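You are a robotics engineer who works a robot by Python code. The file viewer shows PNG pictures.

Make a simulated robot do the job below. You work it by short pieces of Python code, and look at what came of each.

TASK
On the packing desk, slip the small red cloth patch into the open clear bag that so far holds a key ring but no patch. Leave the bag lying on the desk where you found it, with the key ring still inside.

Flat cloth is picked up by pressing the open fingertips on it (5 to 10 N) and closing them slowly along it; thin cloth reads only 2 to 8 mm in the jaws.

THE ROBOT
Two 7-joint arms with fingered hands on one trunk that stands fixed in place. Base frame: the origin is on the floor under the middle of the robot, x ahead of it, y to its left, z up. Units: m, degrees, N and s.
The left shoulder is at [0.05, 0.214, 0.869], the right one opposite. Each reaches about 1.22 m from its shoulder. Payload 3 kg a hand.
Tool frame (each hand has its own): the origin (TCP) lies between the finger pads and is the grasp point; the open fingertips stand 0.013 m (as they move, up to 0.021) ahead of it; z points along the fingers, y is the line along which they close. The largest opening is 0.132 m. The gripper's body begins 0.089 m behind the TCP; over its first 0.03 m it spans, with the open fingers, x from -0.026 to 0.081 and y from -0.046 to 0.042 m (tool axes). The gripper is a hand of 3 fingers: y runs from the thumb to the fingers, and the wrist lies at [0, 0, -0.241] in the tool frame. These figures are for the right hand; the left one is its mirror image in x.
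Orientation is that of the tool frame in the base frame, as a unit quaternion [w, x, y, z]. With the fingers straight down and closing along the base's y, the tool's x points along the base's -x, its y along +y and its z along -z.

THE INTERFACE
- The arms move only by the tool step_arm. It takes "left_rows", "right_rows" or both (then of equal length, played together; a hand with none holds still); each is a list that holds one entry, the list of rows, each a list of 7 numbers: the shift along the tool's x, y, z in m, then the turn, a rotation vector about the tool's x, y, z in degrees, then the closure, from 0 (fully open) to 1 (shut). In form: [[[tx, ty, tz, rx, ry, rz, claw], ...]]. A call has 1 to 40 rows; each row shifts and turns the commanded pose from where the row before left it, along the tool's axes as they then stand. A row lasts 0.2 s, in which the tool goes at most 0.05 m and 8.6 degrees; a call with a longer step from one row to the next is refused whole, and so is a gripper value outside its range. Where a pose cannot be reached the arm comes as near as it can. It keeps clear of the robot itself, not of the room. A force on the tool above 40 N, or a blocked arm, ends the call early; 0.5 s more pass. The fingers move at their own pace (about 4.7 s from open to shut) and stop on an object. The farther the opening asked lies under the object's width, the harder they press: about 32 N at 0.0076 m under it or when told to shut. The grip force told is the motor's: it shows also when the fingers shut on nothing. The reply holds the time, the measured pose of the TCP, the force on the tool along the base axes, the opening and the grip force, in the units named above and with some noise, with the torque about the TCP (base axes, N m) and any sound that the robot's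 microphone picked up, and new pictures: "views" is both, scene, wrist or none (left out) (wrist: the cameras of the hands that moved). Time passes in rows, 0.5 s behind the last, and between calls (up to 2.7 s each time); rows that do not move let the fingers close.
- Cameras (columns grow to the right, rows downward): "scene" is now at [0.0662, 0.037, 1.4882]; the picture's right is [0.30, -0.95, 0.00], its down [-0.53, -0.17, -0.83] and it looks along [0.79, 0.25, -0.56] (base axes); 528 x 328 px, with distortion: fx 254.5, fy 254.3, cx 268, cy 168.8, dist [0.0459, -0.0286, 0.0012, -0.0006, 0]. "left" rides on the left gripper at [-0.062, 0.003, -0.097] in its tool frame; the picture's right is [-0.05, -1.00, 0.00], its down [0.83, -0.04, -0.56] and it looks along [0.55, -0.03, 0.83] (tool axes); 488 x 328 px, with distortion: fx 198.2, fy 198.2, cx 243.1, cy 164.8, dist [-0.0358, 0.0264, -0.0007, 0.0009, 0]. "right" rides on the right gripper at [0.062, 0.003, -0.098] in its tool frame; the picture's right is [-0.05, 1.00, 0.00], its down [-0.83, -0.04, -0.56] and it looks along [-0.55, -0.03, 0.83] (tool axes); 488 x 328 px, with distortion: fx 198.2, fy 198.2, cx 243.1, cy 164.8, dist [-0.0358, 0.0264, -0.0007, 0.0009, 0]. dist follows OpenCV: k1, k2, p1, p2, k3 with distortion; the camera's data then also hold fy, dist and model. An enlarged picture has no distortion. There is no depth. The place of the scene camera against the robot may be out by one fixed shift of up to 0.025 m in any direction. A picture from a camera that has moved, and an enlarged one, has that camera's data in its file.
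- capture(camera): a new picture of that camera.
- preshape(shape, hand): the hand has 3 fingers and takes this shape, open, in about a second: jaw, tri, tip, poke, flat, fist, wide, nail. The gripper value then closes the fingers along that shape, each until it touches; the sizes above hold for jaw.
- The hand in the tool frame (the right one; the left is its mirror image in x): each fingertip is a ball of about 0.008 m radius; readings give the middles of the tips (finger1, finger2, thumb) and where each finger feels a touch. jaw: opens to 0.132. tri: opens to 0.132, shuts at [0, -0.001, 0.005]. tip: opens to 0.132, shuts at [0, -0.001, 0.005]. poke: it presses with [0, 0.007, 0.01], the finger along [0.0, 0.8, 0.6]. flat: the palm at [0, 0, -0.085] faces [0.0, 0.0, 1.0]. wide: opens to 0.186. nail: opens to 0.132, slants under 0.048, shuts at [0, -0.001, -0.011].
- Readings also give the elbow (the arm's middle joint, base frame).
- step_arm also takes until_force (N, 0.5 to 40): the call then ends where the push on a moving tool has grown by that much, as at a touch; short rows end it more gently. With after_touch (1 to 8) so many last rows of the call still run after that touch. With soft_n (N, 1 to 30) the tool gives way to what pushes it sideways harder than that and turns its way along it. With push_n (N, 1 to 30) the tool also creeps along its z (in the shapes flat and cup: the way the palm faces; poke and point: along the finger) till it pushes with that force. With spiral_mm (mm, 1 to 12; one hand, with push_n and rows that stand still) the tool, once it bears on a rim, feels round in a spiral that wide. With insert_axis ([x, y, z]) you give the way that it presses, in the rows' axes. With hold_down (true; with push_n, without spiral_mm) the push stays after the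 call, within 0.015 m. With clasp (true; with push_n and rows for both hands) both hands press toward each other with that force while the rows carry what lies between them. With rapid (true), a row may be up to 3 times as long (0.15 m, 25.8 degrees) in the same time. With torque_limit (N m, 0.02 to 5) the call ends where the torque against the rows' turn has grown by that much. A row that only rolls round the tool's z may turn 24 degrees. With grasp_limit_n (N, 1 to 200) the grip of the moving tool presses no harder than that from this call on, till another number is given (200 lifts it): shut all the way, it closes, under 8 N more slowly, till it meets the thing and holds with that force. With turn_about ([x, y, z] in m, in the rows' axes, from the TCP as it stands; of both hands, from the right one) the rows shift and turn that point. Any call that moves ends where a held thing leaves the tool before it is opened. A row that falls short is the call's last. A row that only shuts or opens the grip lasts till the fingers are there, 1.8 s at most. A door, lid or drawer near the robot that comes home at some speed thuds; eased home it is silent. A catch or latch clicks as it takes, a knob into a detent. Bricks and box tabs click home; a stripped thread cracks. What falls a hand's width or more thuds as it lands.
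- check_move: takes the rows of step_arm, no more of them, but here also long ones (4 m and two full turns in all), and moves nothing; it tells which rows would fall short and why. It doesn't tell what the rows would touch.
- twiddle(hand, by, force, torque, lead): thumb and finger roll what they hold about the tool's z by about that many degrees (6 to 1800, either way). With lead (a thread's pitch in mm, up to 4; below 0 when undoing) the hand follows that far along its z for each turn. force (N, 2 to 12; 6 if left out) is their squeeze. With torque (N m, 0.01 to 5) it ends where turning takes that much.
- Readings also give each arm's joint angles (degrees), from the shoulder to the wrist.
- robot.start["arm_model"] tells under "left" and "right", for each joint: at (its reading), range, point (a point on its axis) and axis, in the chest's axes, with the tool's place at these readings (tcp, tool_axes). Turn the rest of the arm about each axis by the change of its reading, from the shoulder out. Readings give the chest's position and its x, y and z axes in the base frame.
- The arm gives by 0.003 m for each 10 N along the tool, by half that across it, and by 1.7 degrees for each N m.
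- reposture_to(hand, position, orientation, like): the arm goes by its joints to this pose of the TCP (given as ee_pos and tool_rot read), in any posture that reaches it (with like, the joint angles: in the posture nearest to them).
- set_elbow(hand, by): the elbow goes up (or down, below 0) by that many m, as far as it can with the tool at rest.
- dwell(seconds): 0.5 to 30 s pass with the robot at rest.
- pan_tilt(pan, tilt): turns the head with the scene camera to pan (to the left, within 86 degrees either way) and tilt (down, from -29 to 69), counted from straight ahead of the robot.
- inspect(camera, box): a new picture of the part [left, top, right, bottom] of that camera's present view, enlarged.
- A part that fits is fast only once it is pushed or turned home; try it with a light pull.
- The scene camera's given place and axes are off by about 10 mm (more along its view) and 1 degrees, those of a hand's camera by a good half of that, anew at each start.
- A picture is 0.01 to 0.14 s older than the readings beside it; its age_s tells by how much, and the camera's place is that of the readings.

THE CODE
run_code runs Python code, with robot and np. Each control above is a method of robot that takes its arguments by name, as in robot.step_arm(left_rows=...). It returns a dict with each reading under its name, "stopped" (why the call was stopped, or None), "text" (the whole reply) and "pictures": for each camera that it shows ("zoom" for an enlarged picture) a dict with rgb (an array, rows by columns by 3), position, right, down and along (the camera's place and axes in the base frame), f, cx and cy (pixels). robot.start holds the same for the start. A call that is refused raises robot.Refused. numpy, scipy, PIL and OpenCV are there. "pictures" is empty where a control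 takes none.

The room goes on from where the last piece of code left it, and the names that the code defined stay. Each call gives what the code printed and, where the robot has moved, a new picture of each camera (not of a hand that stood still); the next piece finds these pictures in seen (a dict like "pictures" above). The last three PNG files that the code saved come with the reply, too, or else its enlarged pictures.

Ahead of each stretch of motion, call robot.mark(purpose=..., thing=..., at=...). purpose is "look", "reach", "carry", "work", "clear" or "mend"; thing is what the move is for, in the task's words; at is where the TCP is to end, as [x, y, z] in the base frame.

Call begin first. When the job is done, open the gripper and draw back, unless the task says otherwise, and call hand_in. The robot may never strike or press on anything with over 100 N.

Request:
begin()

```text
The code runs in /workdir/runs/start0.
clock: 0.0
left_ee_pos: [0.5853, 0.2349, 0.9559]
left_tool_rot: [0.0, -0.012, 1.0, 0.0]
left_force: [0.4, 0.7, -0.3]
left_torque: [0.0, 0.01, -0.01]
left_width: 0.1319
left_finger_force: 0.0
left_shape: jaw
left_fingertips: [[-0.0114, 0.0739, 0.005], [0.0118, 0.0736, 0.0047], [-0.0004, -0.0742, 0.0036]]
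left_joint angles: [6.8, 8.0, -4.7, 22.6, 9.4, 21.8, 84.5]
left_elbow: [0.3791, 0.21, 1.3833]
right_ee_pos: [0.6478, -0.1869, 0.9387]
right_tool_rot: [0.0, -0.011, 1.0, -0.001]
right_force: [0.4, 0.1, -0.4]
right_torque: [0.01, -0.03, 0.01]
right_width: 0.1321
right_finger_force: 0.1
right_shape: jaw
right_fingertips: [[0.0123, 0.0732, 0.0049], [-0.0116, 0.0735, 0.0053], [-0.0001, -0.075, 0.0036]]
right_joint angles: [-8.7, 11.3, 5.3, 18.9, -9.3, 23.3, -85.4]
right_elbow: [0.4318, -0.2114, 1.3521]
chest position: [-0.0001, 0.0013, 0.9533]
chest axes: [[1.0, 0.0, 0.0], [0.0, 1.0, 0.0], [0.0, 0.0, 1.0]]
head pan, tilt: [17.7, 33.9]
at 0 s; pictures: scene, right, left
```

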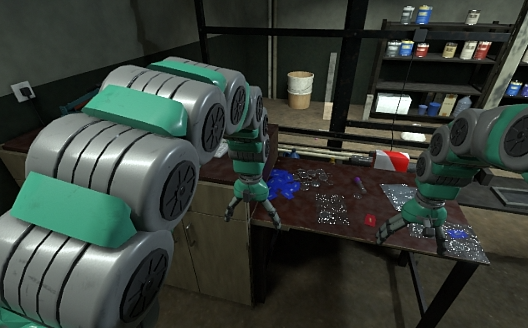

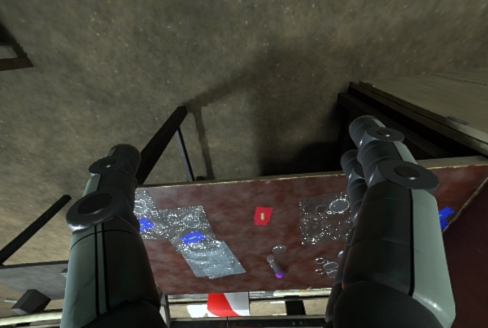

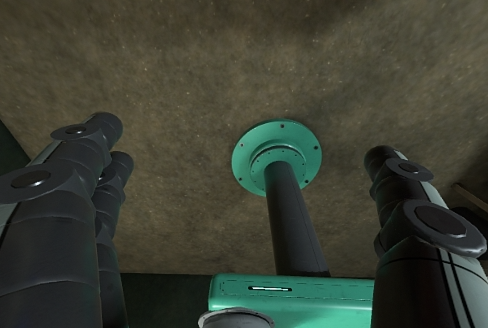

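```python
import json
print({k:v for k,v in robot.start.items() if k not in('pictures','text')})
for k,p in robot.start['pictures'].items():
    print(k,{a:b for a,b in p.items() if a!='rgb'})
from PIL import Image
def sv(p,name,s=1):
    im=Image.fromarray(np.asarray(p['rgb']).astype(np.uint8))
    if s!=1: im=im.resize((int(im.width*s),int(im.height*s)),Image.LANCZOS)
    im.save(name)
z1=robot.inspect(camera='scene',box=[260,140,500,290])['pictures']['zoom']
z2=robot.inspect(camera='right',box=[120,160,380,320])['pictures']['zoom']
print({a:b for a,b in z1.items() if a!='rgb'},z1['rgb'].shape)
sv(z1,'a.png',2);sv(z2,'b.png',2)
```

```text
{'stopped': None, 'clock': 0.0, 'left_ee_pos': [0.5853, 0.2349, 0.9559], 'left_tool_rot': [0.0, -0.012, 1.0, 0.0], 'left_force': [0.4, 0.7, -0.3], 'left_torque': [0.0, 0.01, -0.01], 'left_width': 0.1319, 'left_finger_force': 0.0, 'left_shape': 'jaw', 'left_fingertips': [[-0.0114, 0.0739, 0.005], [0.0118, 0.0736, 0.0047], [-0.0004, -0.0742, 0.0036]], 'left_joint angles': [6.8, 8.0, -4.7, 22.6, 9.4, 21.8, 84.5], 'left_elbow': [0.3791, 0.21, 1.3833], 'right_ee_pos': [0.6478, -0.1869, 0.9387], 'right_tool_rot': [0.0, -0.011, 1.0, -0.001], 'right_force': [0.4, 0.1, -0.4], 'right_torque': [0.01, -0.03, 0.01], 'right_width': 0.1321, 'right_finger_force': 0.1, 'right_shape': 'jaw', 'right_fingertips': [[0.0123, 0.0732, 0.0049], [-0.0116, 0.0735, 0.0053], [-0.0001, -0.075, 0.0036]], 'right_joint angles': [-8.7, 11.3, 5.3, 18.9, -9.3, 23.3, -85.4], 'right_elbow': [0.4318, -0.2114, 1.3521], 'chest position': [-0.0001, 0.0013, 0.9533], 'chest axes': [[1.0, 0.0, 0.0], [0.0, 1.0, 0.0], [0.0, 0.0, 1.0]], 'head pan, tilt': [17.7, 33.9], 'arm_model': {'left': {'at': [6.82, 8.04, -4.67, 22.63, 9.36, 21.8, 84.46], 'range': [[-141.0, 141.0], [-24.0, 37.0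], [-36.0, 36.0], [-17.0, 37.0], [-164.0, 164.0], [-39.0, 39.0], [-172.0, 172.0]], 'point': [[0.05, 0.2138, -0.085], [0.0813, 0.2175, 0.1478], [0.1434, 0.2187, 0.2859], [0.3777, 0.2096, 0.4283], [0.446, 0.2179, 0.3967], [0.5849, 0.2347, 0.2442], [0.5848, 0.2347, 0.1842]], 'axis': [[0.0, 0.0, 1.0], [-0.3563, 2.9788, 0.0], [-1.8126, -0.2168, 0.8169], [-0.2058, 3.9506, 0.5919], [-0.9024, -0.1094, 0.4167], [-0.361, 2.9782, 0.0004], [0.0002, -0.0001, 1.0]], 'slides': [False, False, False, False, False, False, False], 'tcp': [0.5848, 0.2348, 0.0029], 'tool_axes': [[-0.9997, -0.0239, 0.0002], [-0.0239, 0.9997, 0.0001], [-0.0002, 0.0001, -1.0]]}, 'right': {'at': [-8.71, 11.34, 5.28, 18.93, -9.32, 23.35, -85.38], 'range': [[-141.0, 141.0], [-24.0, 37.0], [-36.0, 36.0], [-17.0, 37.0], [-164.0, 164.0], [-39.0, 39.0], [-172.0, 172.0]], 'point': [[0.05, -0.2137, -0.085], [0.0936, -0.2071, 0.1442], [0.1783, -0.2011, 0.2695], [0.4306, -0.2086, 0.3969], [0.5014, -0.2012, 0.371], [0.6473, -0.186, 0.2271], [0.6473, -0.186, 0.1671]], 'axis': [[0.0, 0.0, -1.0], [-0.4545, 2.9654, 0.0], [1.6385, 0.2511, -1.1191], [-0.1902, 3.949, 0.6077], [0.9348, 0.0976, -0.3415], [-0.3118, 2.9838, -0.0008], [0.0, -0.0003, -1.0]], 'slides': [False, False, False, False, False, False, False], 'tcp': [0.6473, -0.1861, -0.0142], 'tool_axes': [[-0.9997, -0.0234, 0.0], [-0.0234, 0.9997, -0.0003], [0.0, -0.0003, -1.0]]}}}
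scene {'position': array([0.0662, 0.037 , 1.4882]), 'right': array([ 0.3038, -0.9527,  0.    ]), 'down': array([-0.5312, -0.1694, -0.8302]), 'along': array([ 0.7909,  0.2522, -0.5575]), 'f': 254.5, 'cx': 268.0, 'cy': 168.8, 'fy': 254.3, 'dist': array([ 0.0459, -0.0286,  0.0012, -0.0006,  0.    ]), 'model': 'radial', 'age_s': 0.106}
right {'position': array([ 0.5849, -0.1833,  1.0378]), 'right': array([ 0.03  ,  0.9996, -0.0017]), 'down': array([ 0.8309, -0.0241,  0.5559]), 'along': array([ 0.5556, -0.0181, -0.8313]), 'f': 198.2, 'cx': 243.1, 'cy': 164.8, 'fy': 198.2, 'dist': array([-0.0358,  0.0264, -0.0007,  0.0009,  0.    ]), 'model': 'radial', 'age_s': 0.08}
left {'position': array([0.6477, 0.2395, 1.0545]), 'right': array([ 7.68e-02, -9.97e-01, -5.00e-04]), 'down': array([-0.8285, -0.0641,  0.5562]), 'along': array([-0.5546, -0.0422, -0.831 ]), 'f': 198.2, 'cx': 243.1, 'cy': 164.8, 'fy': 198.2, 'dist': array([-0.0358,  0.0264, -0.0007,  0.0009,  0.    ]), 'model': 'radial', 'age_s': 0.082}
{'position': array([0.0662, 0.037 , 1.4882]), 'right': array([ 0.3038, -0.9527,  0.    ]), 'down': array([-0.5312, -0.1694, -0.8302]), 'along': array([ 0.7909,  0.2522, -0.5575]), 'f': 561.6, 'cx': 20.9, 'cy': 63.5, 'age_s': 0.106} (328, 528, 3)
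at 0 s; pictures: a.png, b.png
```

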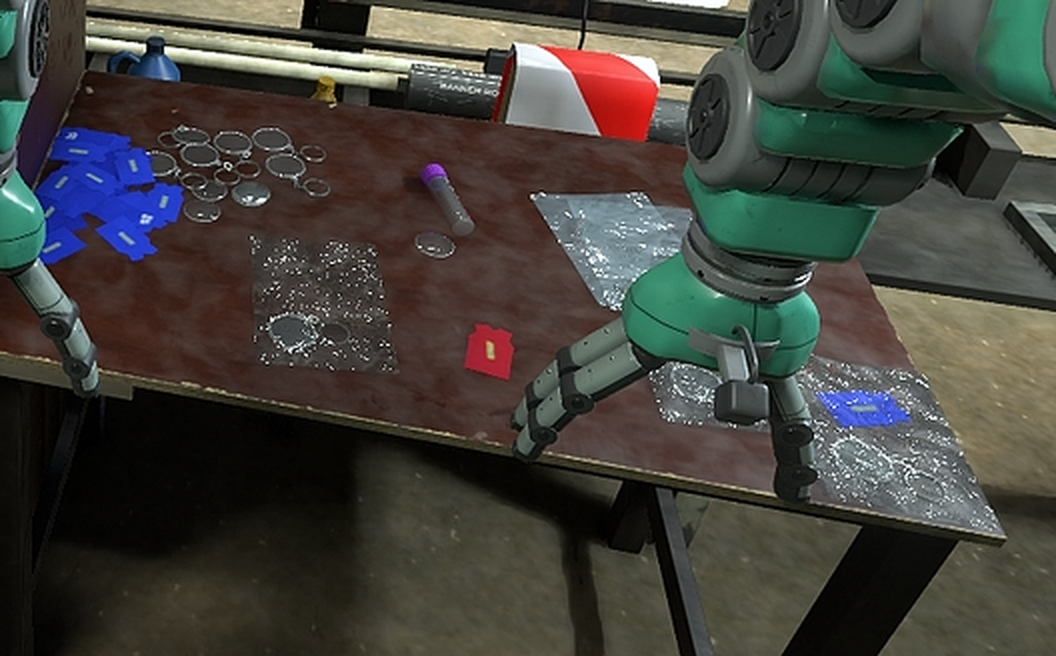

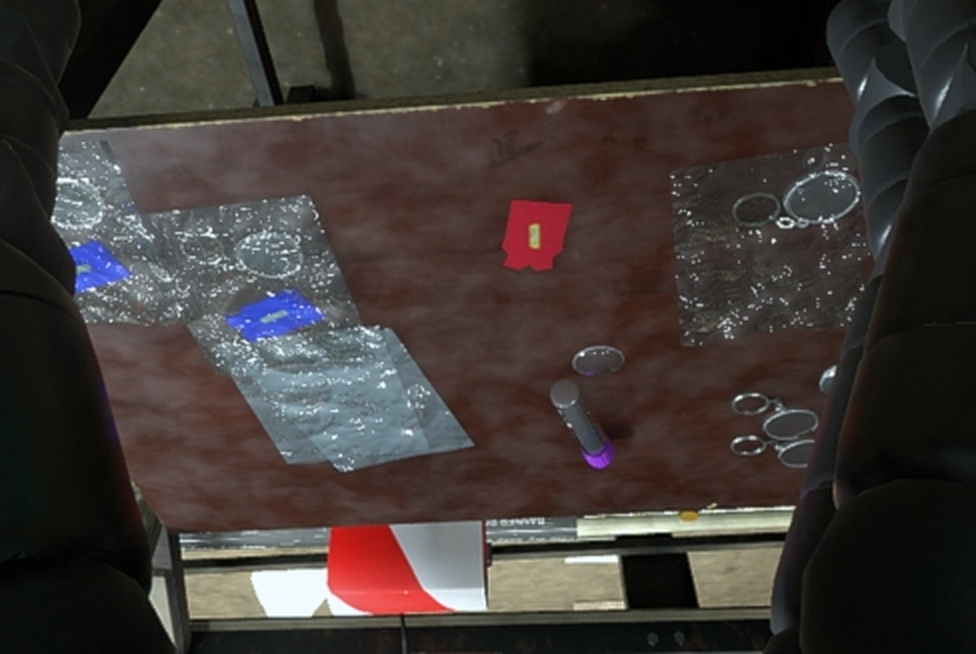

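```python
z3=robot.inspect(camera='scene',box=[300,182,388,237])['pictures']['zoom']
z4=robot.inspect(camera='right',box=[285,185,375,255])['pictures']['zoom']
z5=robot.inspect(camera='scene',box=[305,188,365,230])['pictures']['zoom']
for z in (z3,z4,z5):print({a:b for a,b in z.items() if a!='rgb'},z['rgb'].shape)
sv(z3,'a.png',2.5);sv(z4,'b.png',2.5);sv(z5,'c.png',2.5)
```

```text
{'position': array([0.0662, 0.037 , 1.4882]), 'right': array([ 0.3038, -0.9527,  0.    ]), 'down': array([-0.5312, -0.1694, -0.8302]), 'along': array([ 0.7909,  0.2522, -0.5575]), 'f': 1522.4, 'cx': -187.5, 'cy': -78.1, 'age_s': 0.106} (328, 528, 3)
{'position': array([ 0.5849, -0.1833,  1.0378]), 'right': array([ 0.03  ,  0.9996, -0.0017]), 'down': array([ 0.8309, -0.0241,  0.5559]), 'along': array([ 0.5556, -0.0181, -0.8313]), 'f': 912.8, 'cx': -159.9, 'cy': -93.4, 'age_s': 0.08} (327, 488, 3)
{'position': array([0.0662, 0.037 , 1.4882]), 'right': array([ 0.3038, -0.9527,  0.    ]), 'down': array([-0.5312, -0.1694, -0.8302]), 'along': array([ 0.7909,  0.2522, -0.5575]), 'f': 1992.7, 'cx': -258.0, 'cy': -149.0, 'age_s': 0.106} (328, 528, 3)
at 0 s; pictures: a.png, b.png, c.png
```

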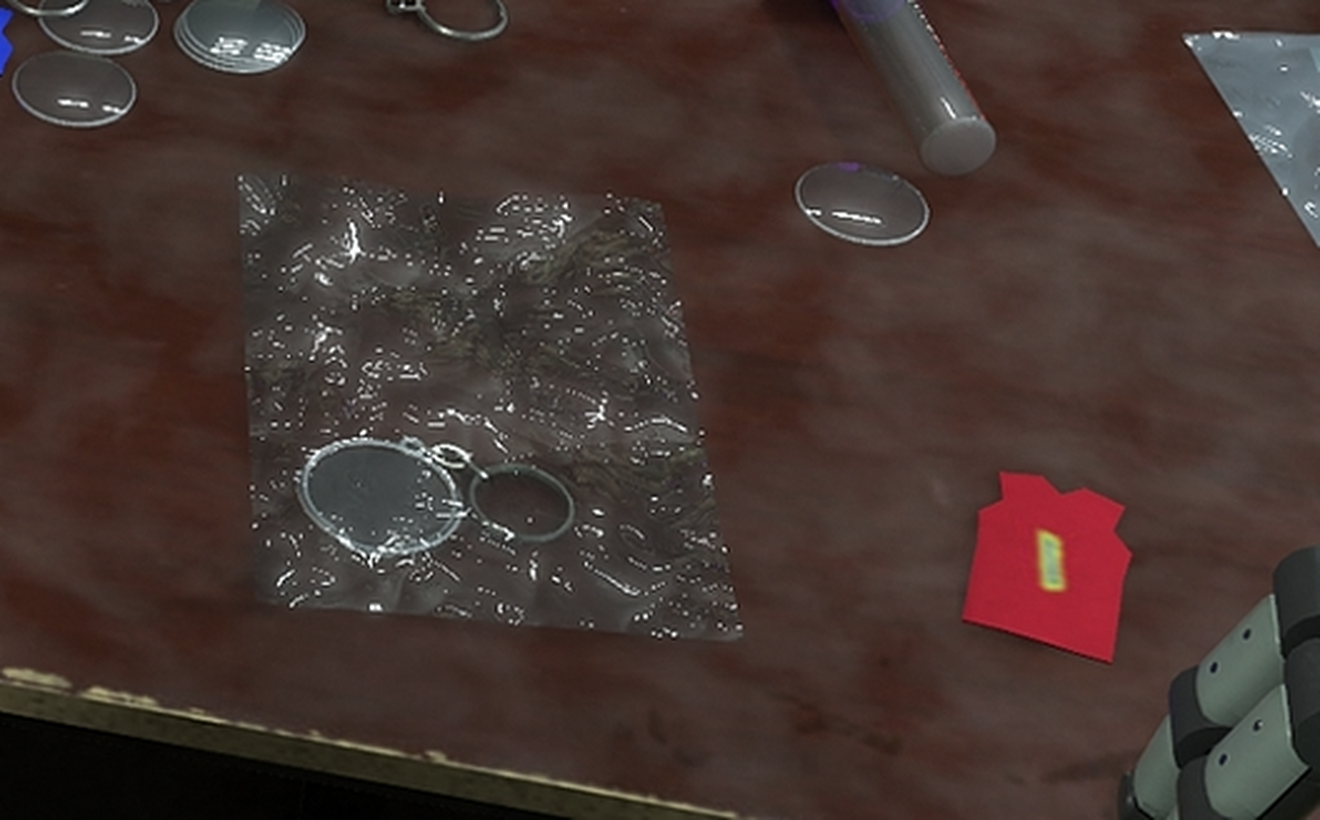

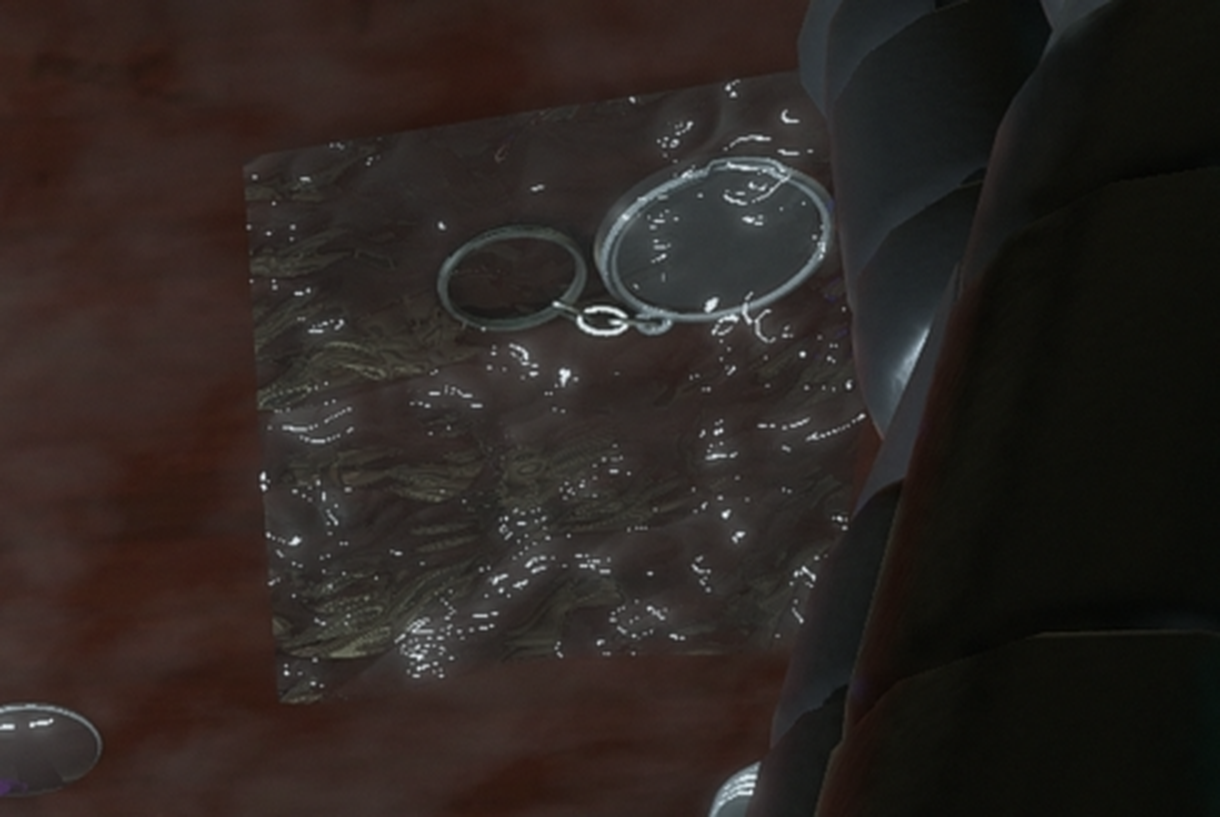

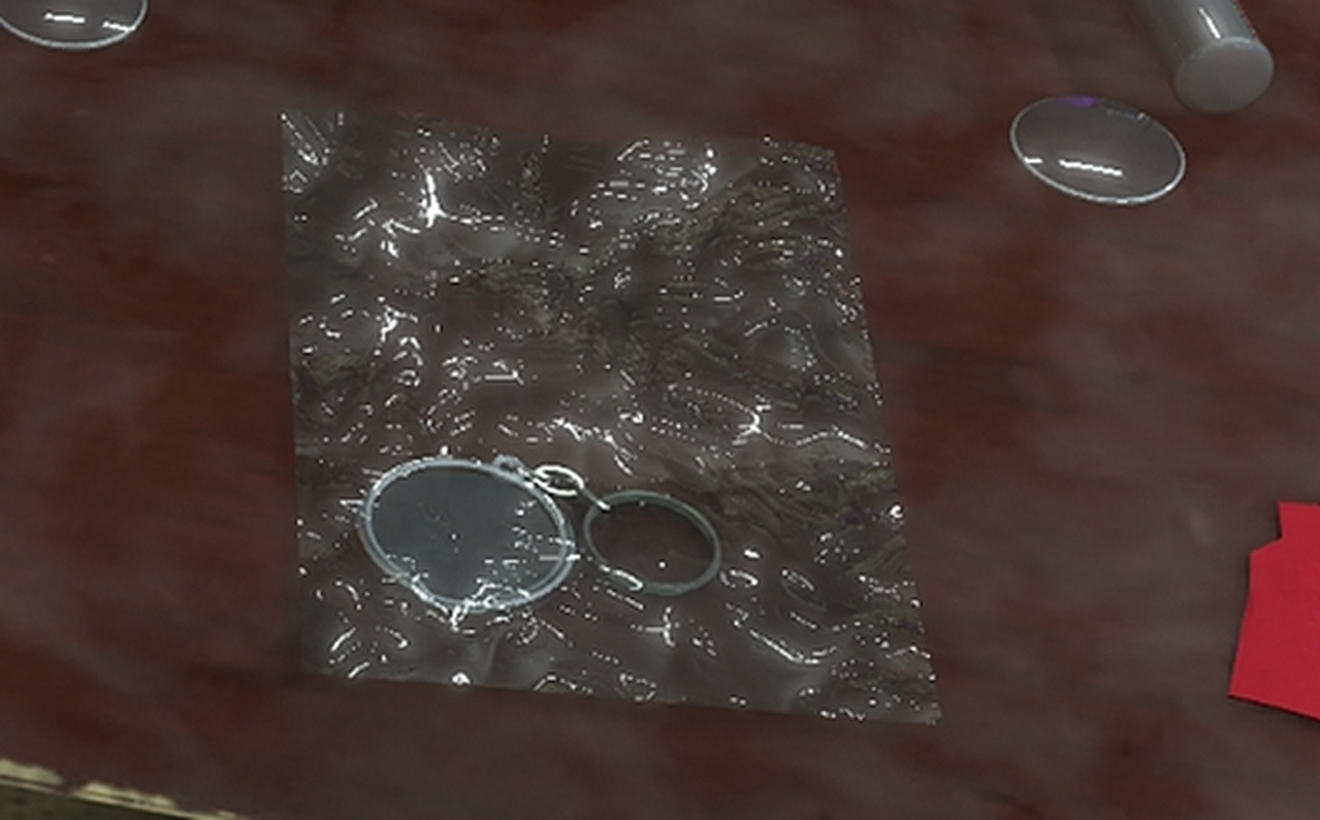

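```python
import cv2
from scipy.spatial.transform import Rotation as Rot
def ray(p,u,v,s=1):
    u=(u+0.5)/s-0.5; v=(v+0.5)/s-0.5
    fx=p['f'];fy=p.get('fy',fx)
    if 'dist' in p and p['dist'] is not None:
        K=np.array([[fx,0,p['cx']],[0,fy,p['cy']],[0,0,1.]])
        x,y=cv2.undistortPoints(np.array([[[u,v]]],float),K,np.array(p['dist'],float))[0,0]
    else: x=(u-p['cx'])/fx;y=(v-p['cy'])/fy
    d=x*np.array(p['right'])+y*np.array(p['down'])+np.array(p['along'])
    return np.array(p['position'],float),d/np.linalg.norm(d)
def onz(p,u,v,z,s=1):
    o,d=ray(p,u,v,s); return o+d*(z-o[2])/d[2]
def tri(*rs):
    A=np.zeros((3,3));b=np.zeros(3)
    for o,d in rs:
        M=np.eye(3)-np.outer(d,d);A+=M;b+=M@o
    x=np.linalg.solve(A,b)
    return x,[float(np.linalg.norm(np.cross(x-o,d))) for o,d in rs]
def proj(p,X,s=1):
    d=np.array(X)-np.array(p['position'])
    x=d@p['right']/(d@p['along']);y=d@p['down']/(d@p['along'])
    if 'dist' in p and p['dist'] is not None:
        k1,k2,p1,p2,k3=p['dist'];r=x*x+y*y;c=1+k1*r+k2*r*r+k3*r**3
        x,y=x*c+2*p1*x*y+p2*(r+2*x*x),y*c+p1*(r+2*y*y)+2*p2*x*y
    return np.array([(p['f']*x+p['cx']+.5)*s-.5,(p.get('fy',p['f'])*y+p['cy']+.5)*s-.5])
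np.set_printoptions(precision=4,suppress=True)
for n,a,b in [('NR',(743,638),(244,163)),('FR',(662,203),(280,703)),('ring',(522,503),(512,278)),('fob',(380,497),(714,238)),('link',(451,456),(602,319))]:
    print(n,tri(ray(z3,*a,2.5),ray(z4,*b,2.5)))
for n,a,b in [('pNL',(963,620),(572,204)),('pNR',(1112,661),(512,200)),('pFL',(1001,472),(552,268)),('pFR',(1125,507),(503,264)),('lens',(862,204),(598,360))]:
    print(n,tri(ray(z3,*a,2.5),ray(z2,*b,2)))
z6=robot.inspect(camera='right',box=[240,195,290,235])['pictures']['zoom']
sv(z6,'a.png',2)
z7=robot.inspect(camera='scene',box=[180,100,400,260])['pictures']['zoom']
sv(z7,'b.png',2)
```

```text
NR (array([ 0.9213, -0.0592,  0.6785]), [0.0069805893758699234, 0.006980589375869707])
FR (array([ 1.1081, -0.0252,  0.6822]), [0.005663280726801354, 0.005663280726801196])
ring (array([0.9615, 0.0065, 0.675 ]), [0.0067286454460656715, 0.006728645446065712])
fob (array([0.9501, 0.0479, 0.6755]), [0.006493277100061274, 0.00649327710006133])
link (array([0.9748, 0.0291, 0.6755]), [0.006586569448212285, 0.006586569448212499])
pNL (array([ 0.9532, -0.1211,  0.6739]), [0.007048296156358923, 0.007048296156359055])
pNR (array([ 0.9506, -0.1624,  0.6722]), [0.0066259409934159635, 0.006625940993415943])
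pFL (array([ 1.0141, -0.1318,  0.679 ]), [0.006273865579962703, 0.006273865579962787])
pFR (array([ 1.0099, -0.1674,  0.6785]), [0.005970969284866614, 0.00597096928486654])
lens (array([ 1.1319, -0.089 ,  0.6781]), [0.005124184940649453, 0.005124184940649357])
at 0 s; pictures: a.png, b.png
```

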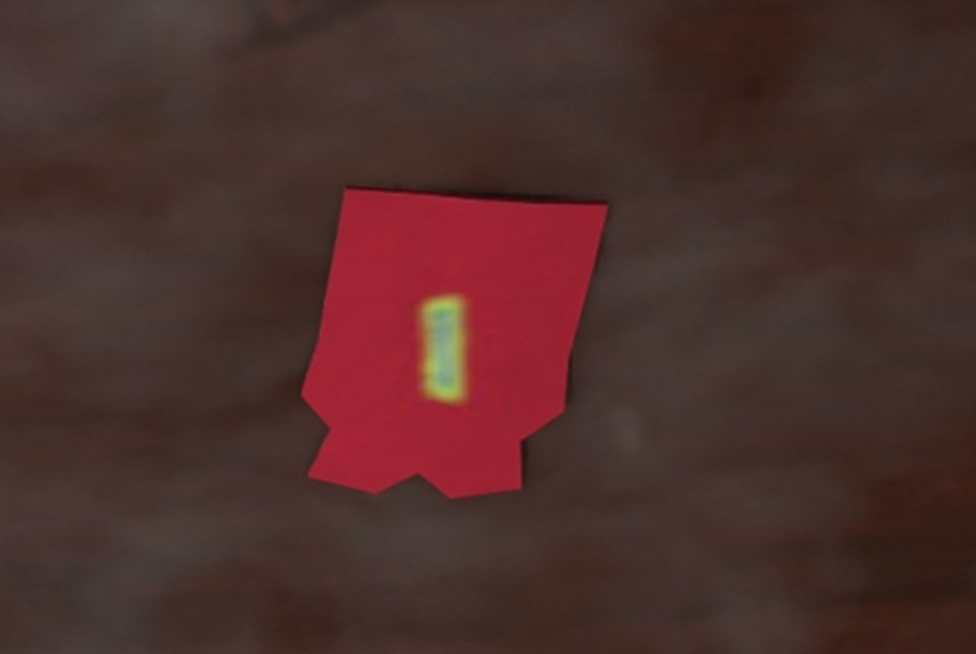

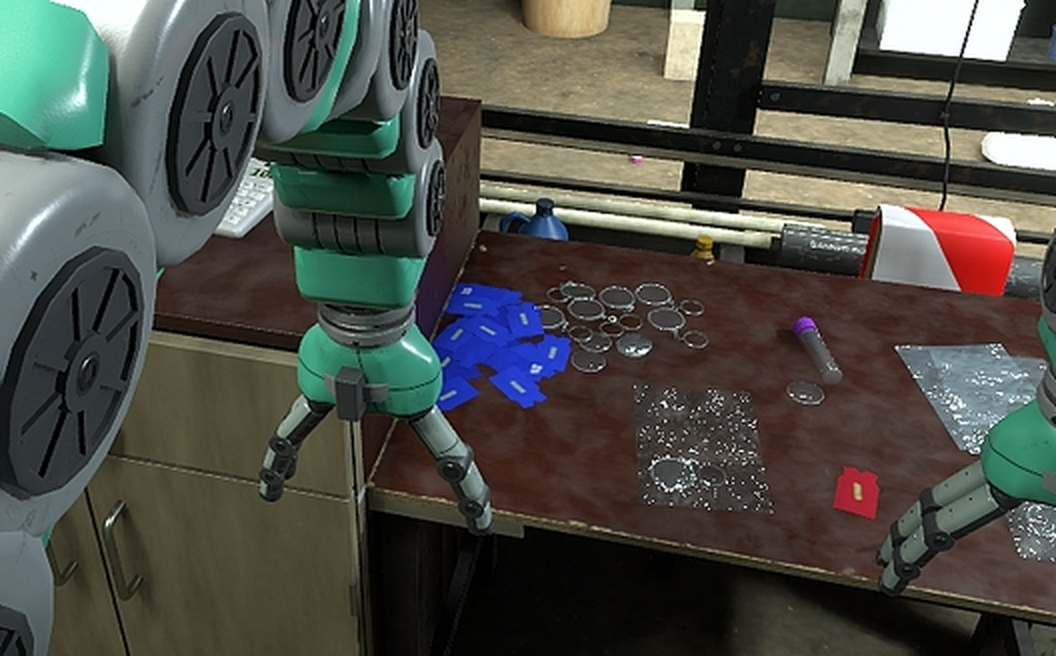

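```python
def zoom(cam,box,n=1):
    ps=[robot.inspect(camera=cam,box=box)['pictures']['zoom'] for _ in range(n)]
    p=dict(ps[0]);p['rgb']=np.mean([q['rgb'].astype(float) for q in ps],0);return p
def sve(p,name,s=2,lo=15,hi=130,g=1):
    a=np.clip((np.asarray(p['rgb'],float)-lo)/(hi-lo),0,1)**g*255
    sv({'rgb':a},name,s)
za=zoom('right',[285,185,375,255],4)
zb=zoom('scene',[305,188,365,230],4)
sve(za,'a.png',2.5,10,100);sve(zb,'b.png',2.5,15,130)
zc=zoom('scene',[370,170,500,270],2);sv(zc,'c.png',2.5)
```

```text
at 0 s; pictures: a.png, b.png, c.png
```

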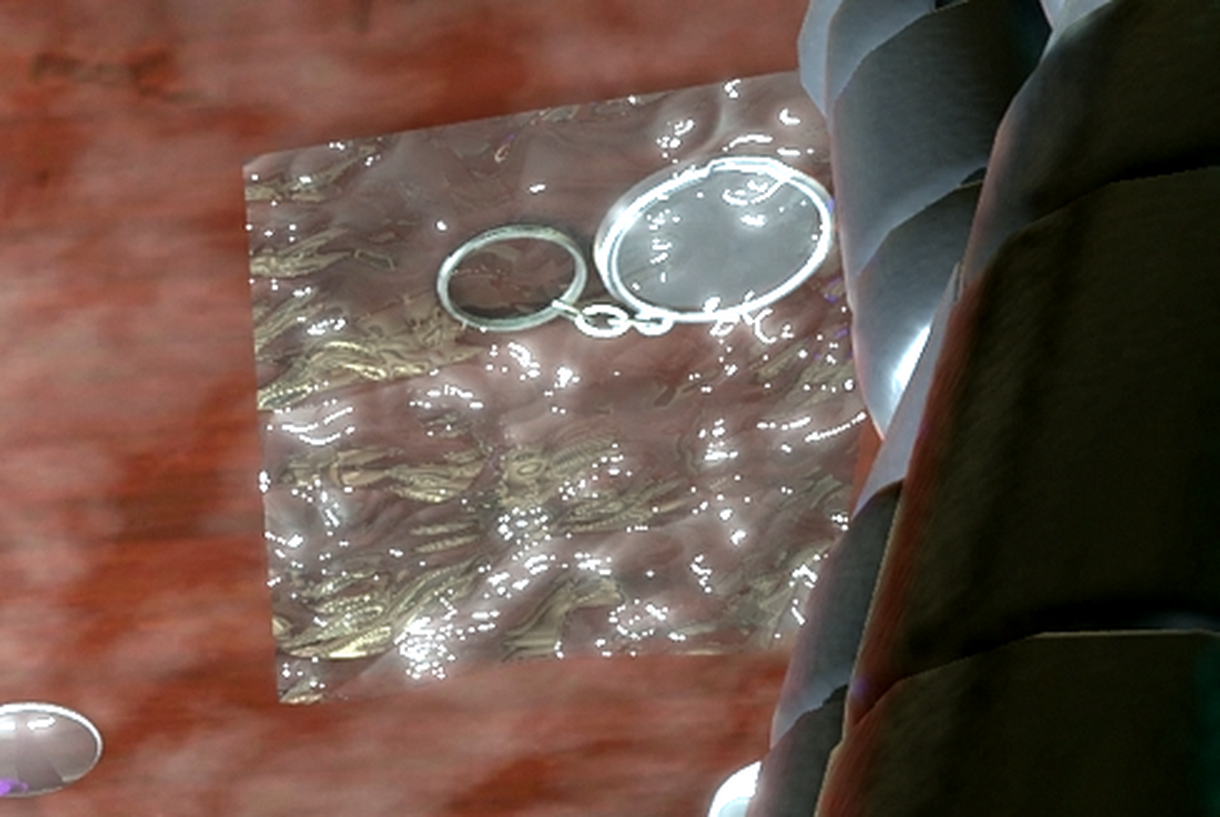

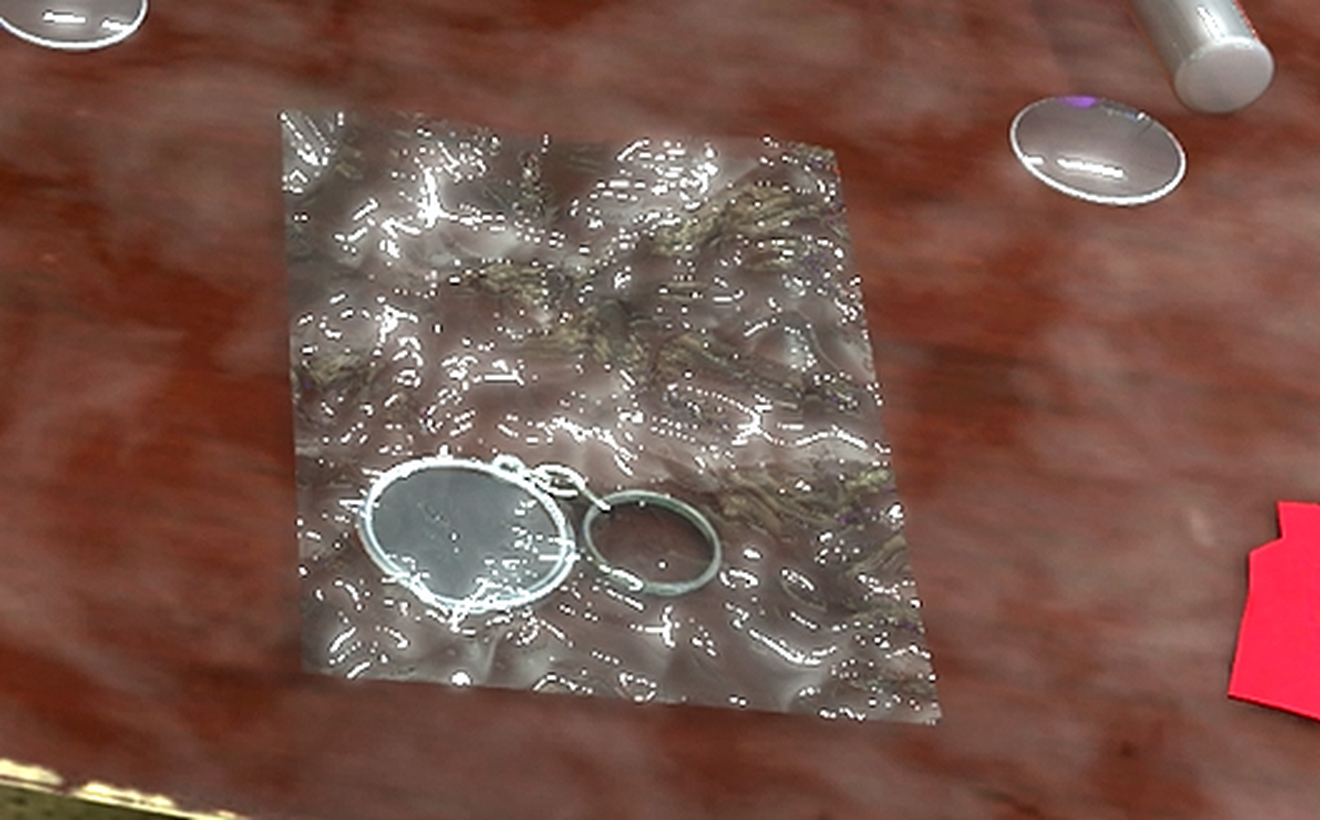

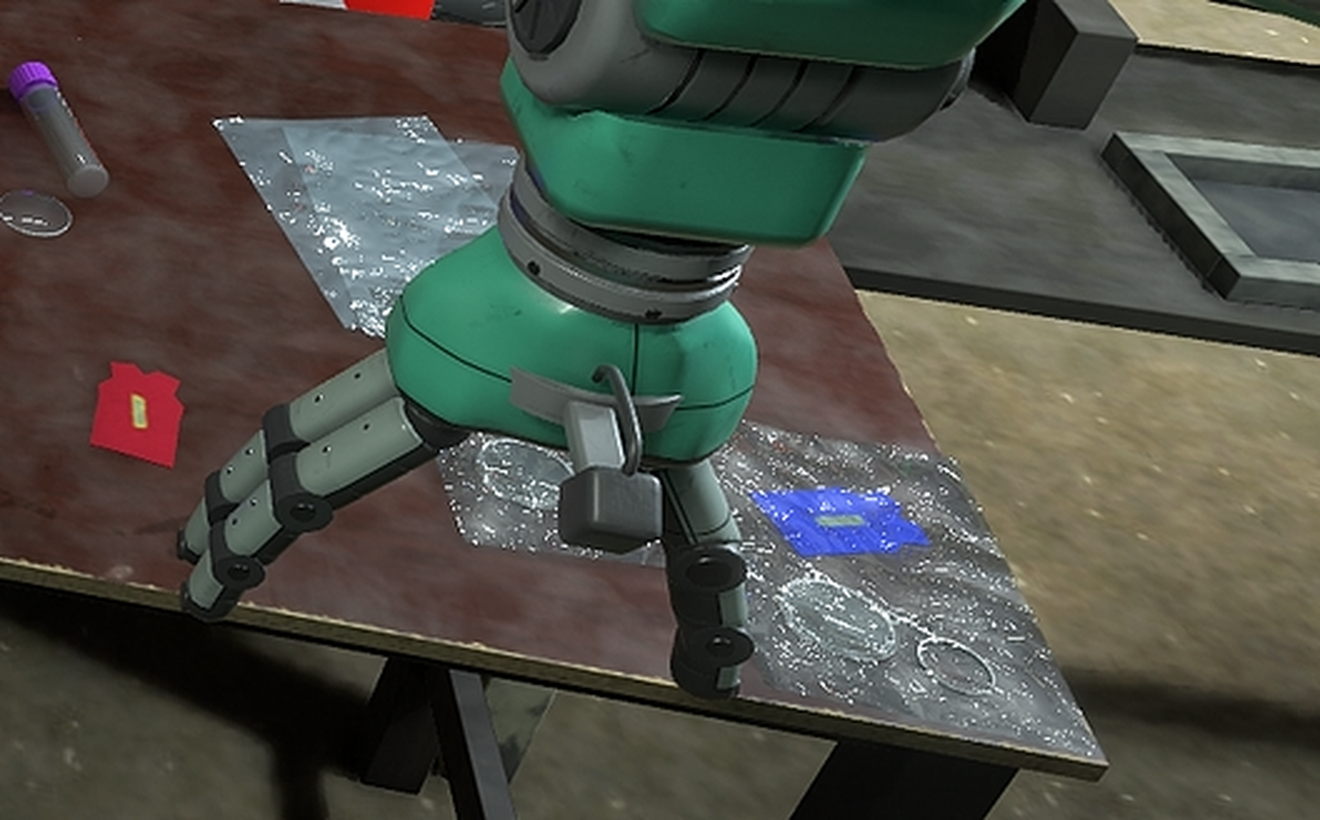

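```python
def Rq(q): return Rot.from_quat([q[1],q[2],q[3],q[0]]).as_matrix()
def qR(R):
    q=Rot.from_matrix(R).as_quat(); return [q[3],q[0],q[1],q[2]]
S=robot.start
zl=zoom('scene',[205,165,300,240],1)
def mark_pts(p,pts,name,s=2.5,r=None,enh=None):
    a=np.asarray(p['rgb'],float)
    if enh: a=np.clip((a-enh[0])/(enh[1]-enh[0]),0,1)*255
    im=cv2.resize(a.astype(np.uint8),None,fx=s,fy=s,interpolation=cv2.INTER_CUBIC)
    for X in pts:
        u=proj(p,X,s); rr=4 if r is None else int(r*p['f']*s/((np.array(X)-p['position'])@p['along']))
        cv2.circle(im,(int(u[0]),int(u[1])),rr,(255,255,0),1)
    Image.fromarray(im).save(name)
tips={h:[np.array(S[h+'_ee_pos'])+Rq(S[h+'_tool_rot'])@np.array(t) for t in S[h+'_fingertips']] for h in('left','right')}
mark_pts(zc,tips['right']+[S['pictures']['right']['position']],'a.png',r=0.008)
mark_pts(zl,tips['left']+[S['pictures']['left']['position']],'b.png',r=0.008)
print([proj(zc,t,2.5) for t in tips['right']],[proj(zl,t,2.5) for t in tips['left']])
r=robot.check_move(right_rows=[[[-0.3,0.04,0.25,0,0,0,0]]]);print(r['text'])
r=robot.check_move(right_rows=[[[-0.4,0.2,0.25,0,0,0,0]]]);print(r['text']);print(r)
```

```text
[array([224.1125, 532.7889]), array([218.3575, 483.0364]), array([700.9403, 599.668 ])] [array([479.3925, 465.9623]), array([448.1687, 520.7625]), array([982.2187, 596.2401])]
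right hand would fall short: row 1 (row 1: the arm can't take that pose from this posture; short by 0.114 m and 0.0 degrees; no clear posture reaches the last pose from here; it does with the tool turned by [22.0, -21.0, 0.0] degrees about the base axes)
right fingertips at the last pose, as now bent (base frame): [[0.933, -0.065, 0.684], [0.956, -0.065, 0.684], [0.948, -0.214, 0.686]]
right hand would fall short: row 1 (row 1: the arm can't take that pose from this posture; short by 0.255 m and 0.0 degrees; no clear posture reaches the last pose from here)
right fingertips at the last pose, as now bent (base frame): [[1.029, 0.097, 0.684], [1.053, 0.097, 0.684], [1.044, -0.052, 0.685]]
{'stopped': None, 'text': "right hand would fall short: row 1 (row 1: the arm can't take that pose from this posture; short by 0.255 m and 0.0 degrees; no clear posture reaches the last pose from here)\nright fingertips at the last pose, as now bent (base frame): [[1.029, 0.097, 0.684], [1.053, 0.097, 0.684], [1.044, -0.052, 0.685]]", 'right hand would fall short': "row 1 (row 1: the arm can't take that pose from this posture; short by 0.255 m and 0.0 degrees; no clear posture reaches the last pose from here)", 'right fingertips at the last pose, as now bent (base frame)': [[1.029, 0.097, 0.684], [1.053, 0.097, 0.684], [1.044, -0.052, 0.685]], 'pictures': {}}
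at 0 s; pictures: scene, a.png, b.png
```

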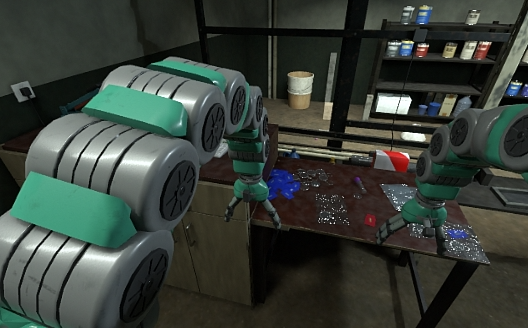

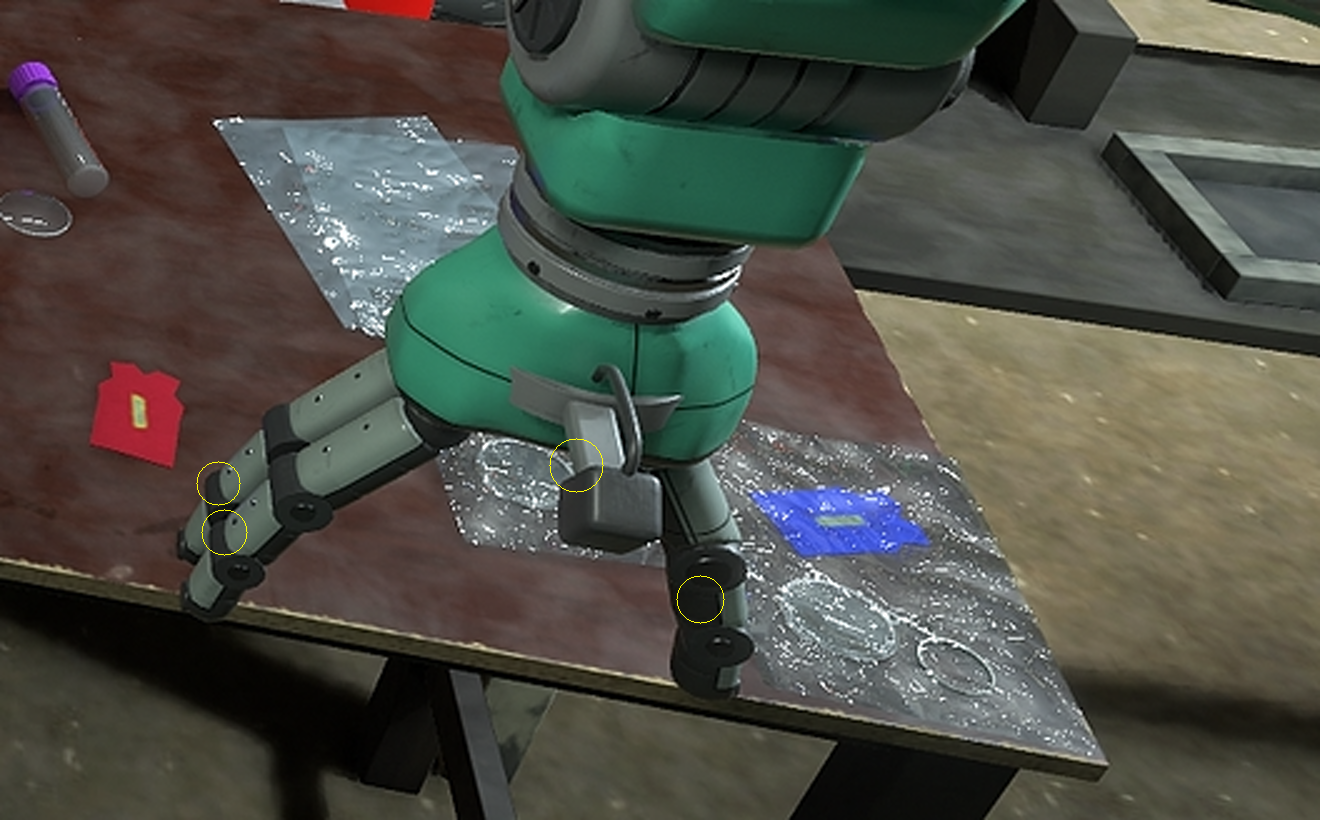

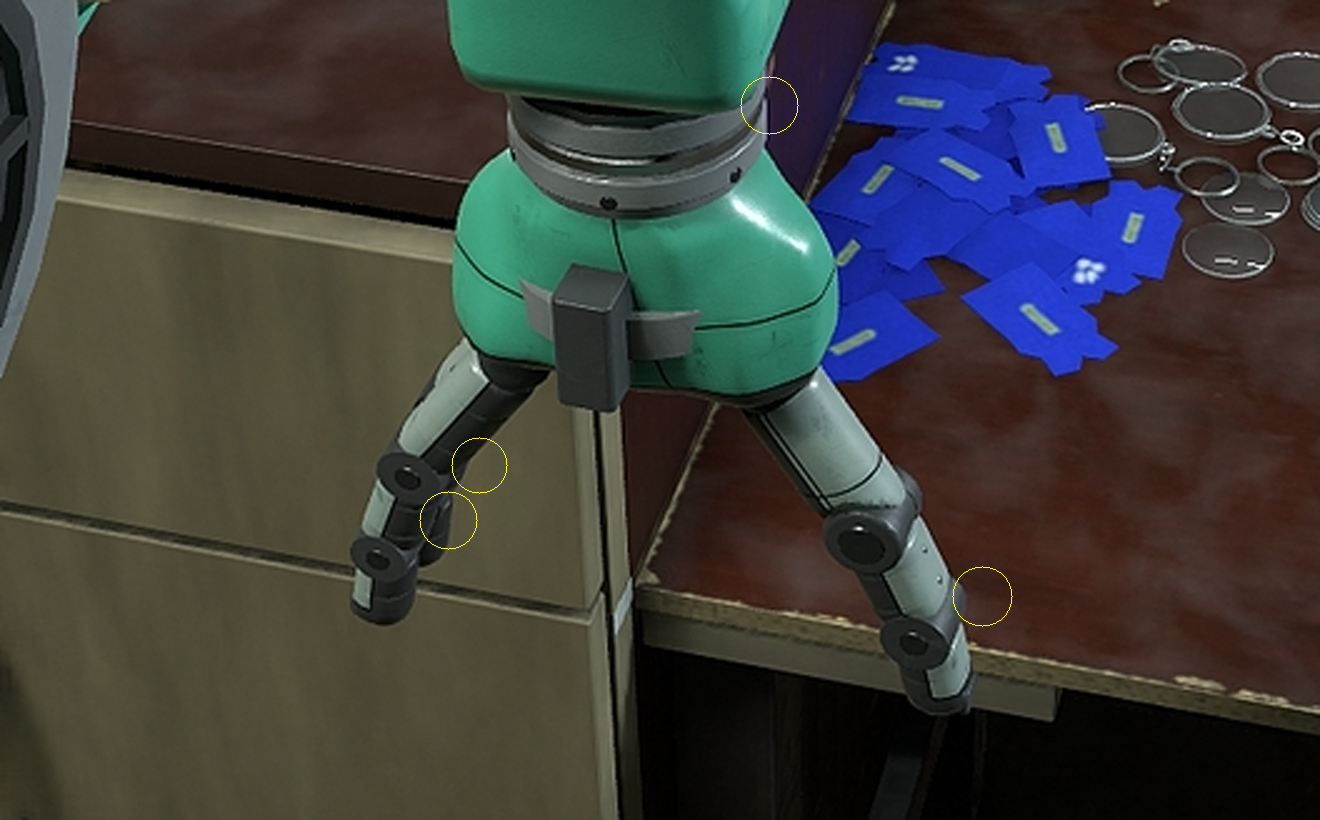

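```python
zr1=zoom('right',[85,120,175,195]);zr2=zoom('right',[315,105,415,190])
zl1=zoom('left',[60,100,160,190]);zl2=zoom('left',[340,125,430,195])
ims=[]
for p,h in((zr1,'right'),(zr2,'right'),(zl1,'left'),(zl2,'left')):
    mark_pts(p,tips[h],'t.png',s=1.5,r=0.008);ims.append(np.array(Image.open('t.png'))[:480,:730])
    print([proj(p,t,1.5) for t in tips[h]])
import os;os.remove('t.png')
Image.fromarray(np.vstack([np.hstack(ims[:2]),np.hstack(ims[2:])])).save('a.png')
sv(S['pictures']['right'],'b.png',3)
zw=zoom('scene',[240,130,528,328]);sv(zw,'c.png',2.5)
```

```text
[array([1912.3568,   78.0156]), array([1841.054 ,  300.2005]), array([306.726 , 278.0156])]
[array([377.5666, 154.9707]), array([314.4396, 351.679 ]), array([-1043.9564,   332.0379])]
[array([394.9508, 178.733 ]), array([457.4662, 362.2379]), array([1740.6243,  336.351 ])]
[array([-1525.7791,    53.961 ]), array([-1445.1449,   290.6508]), array([209.9091, 257.2611])]
at 0 s; pictures: a.png, b.png, c.png
```

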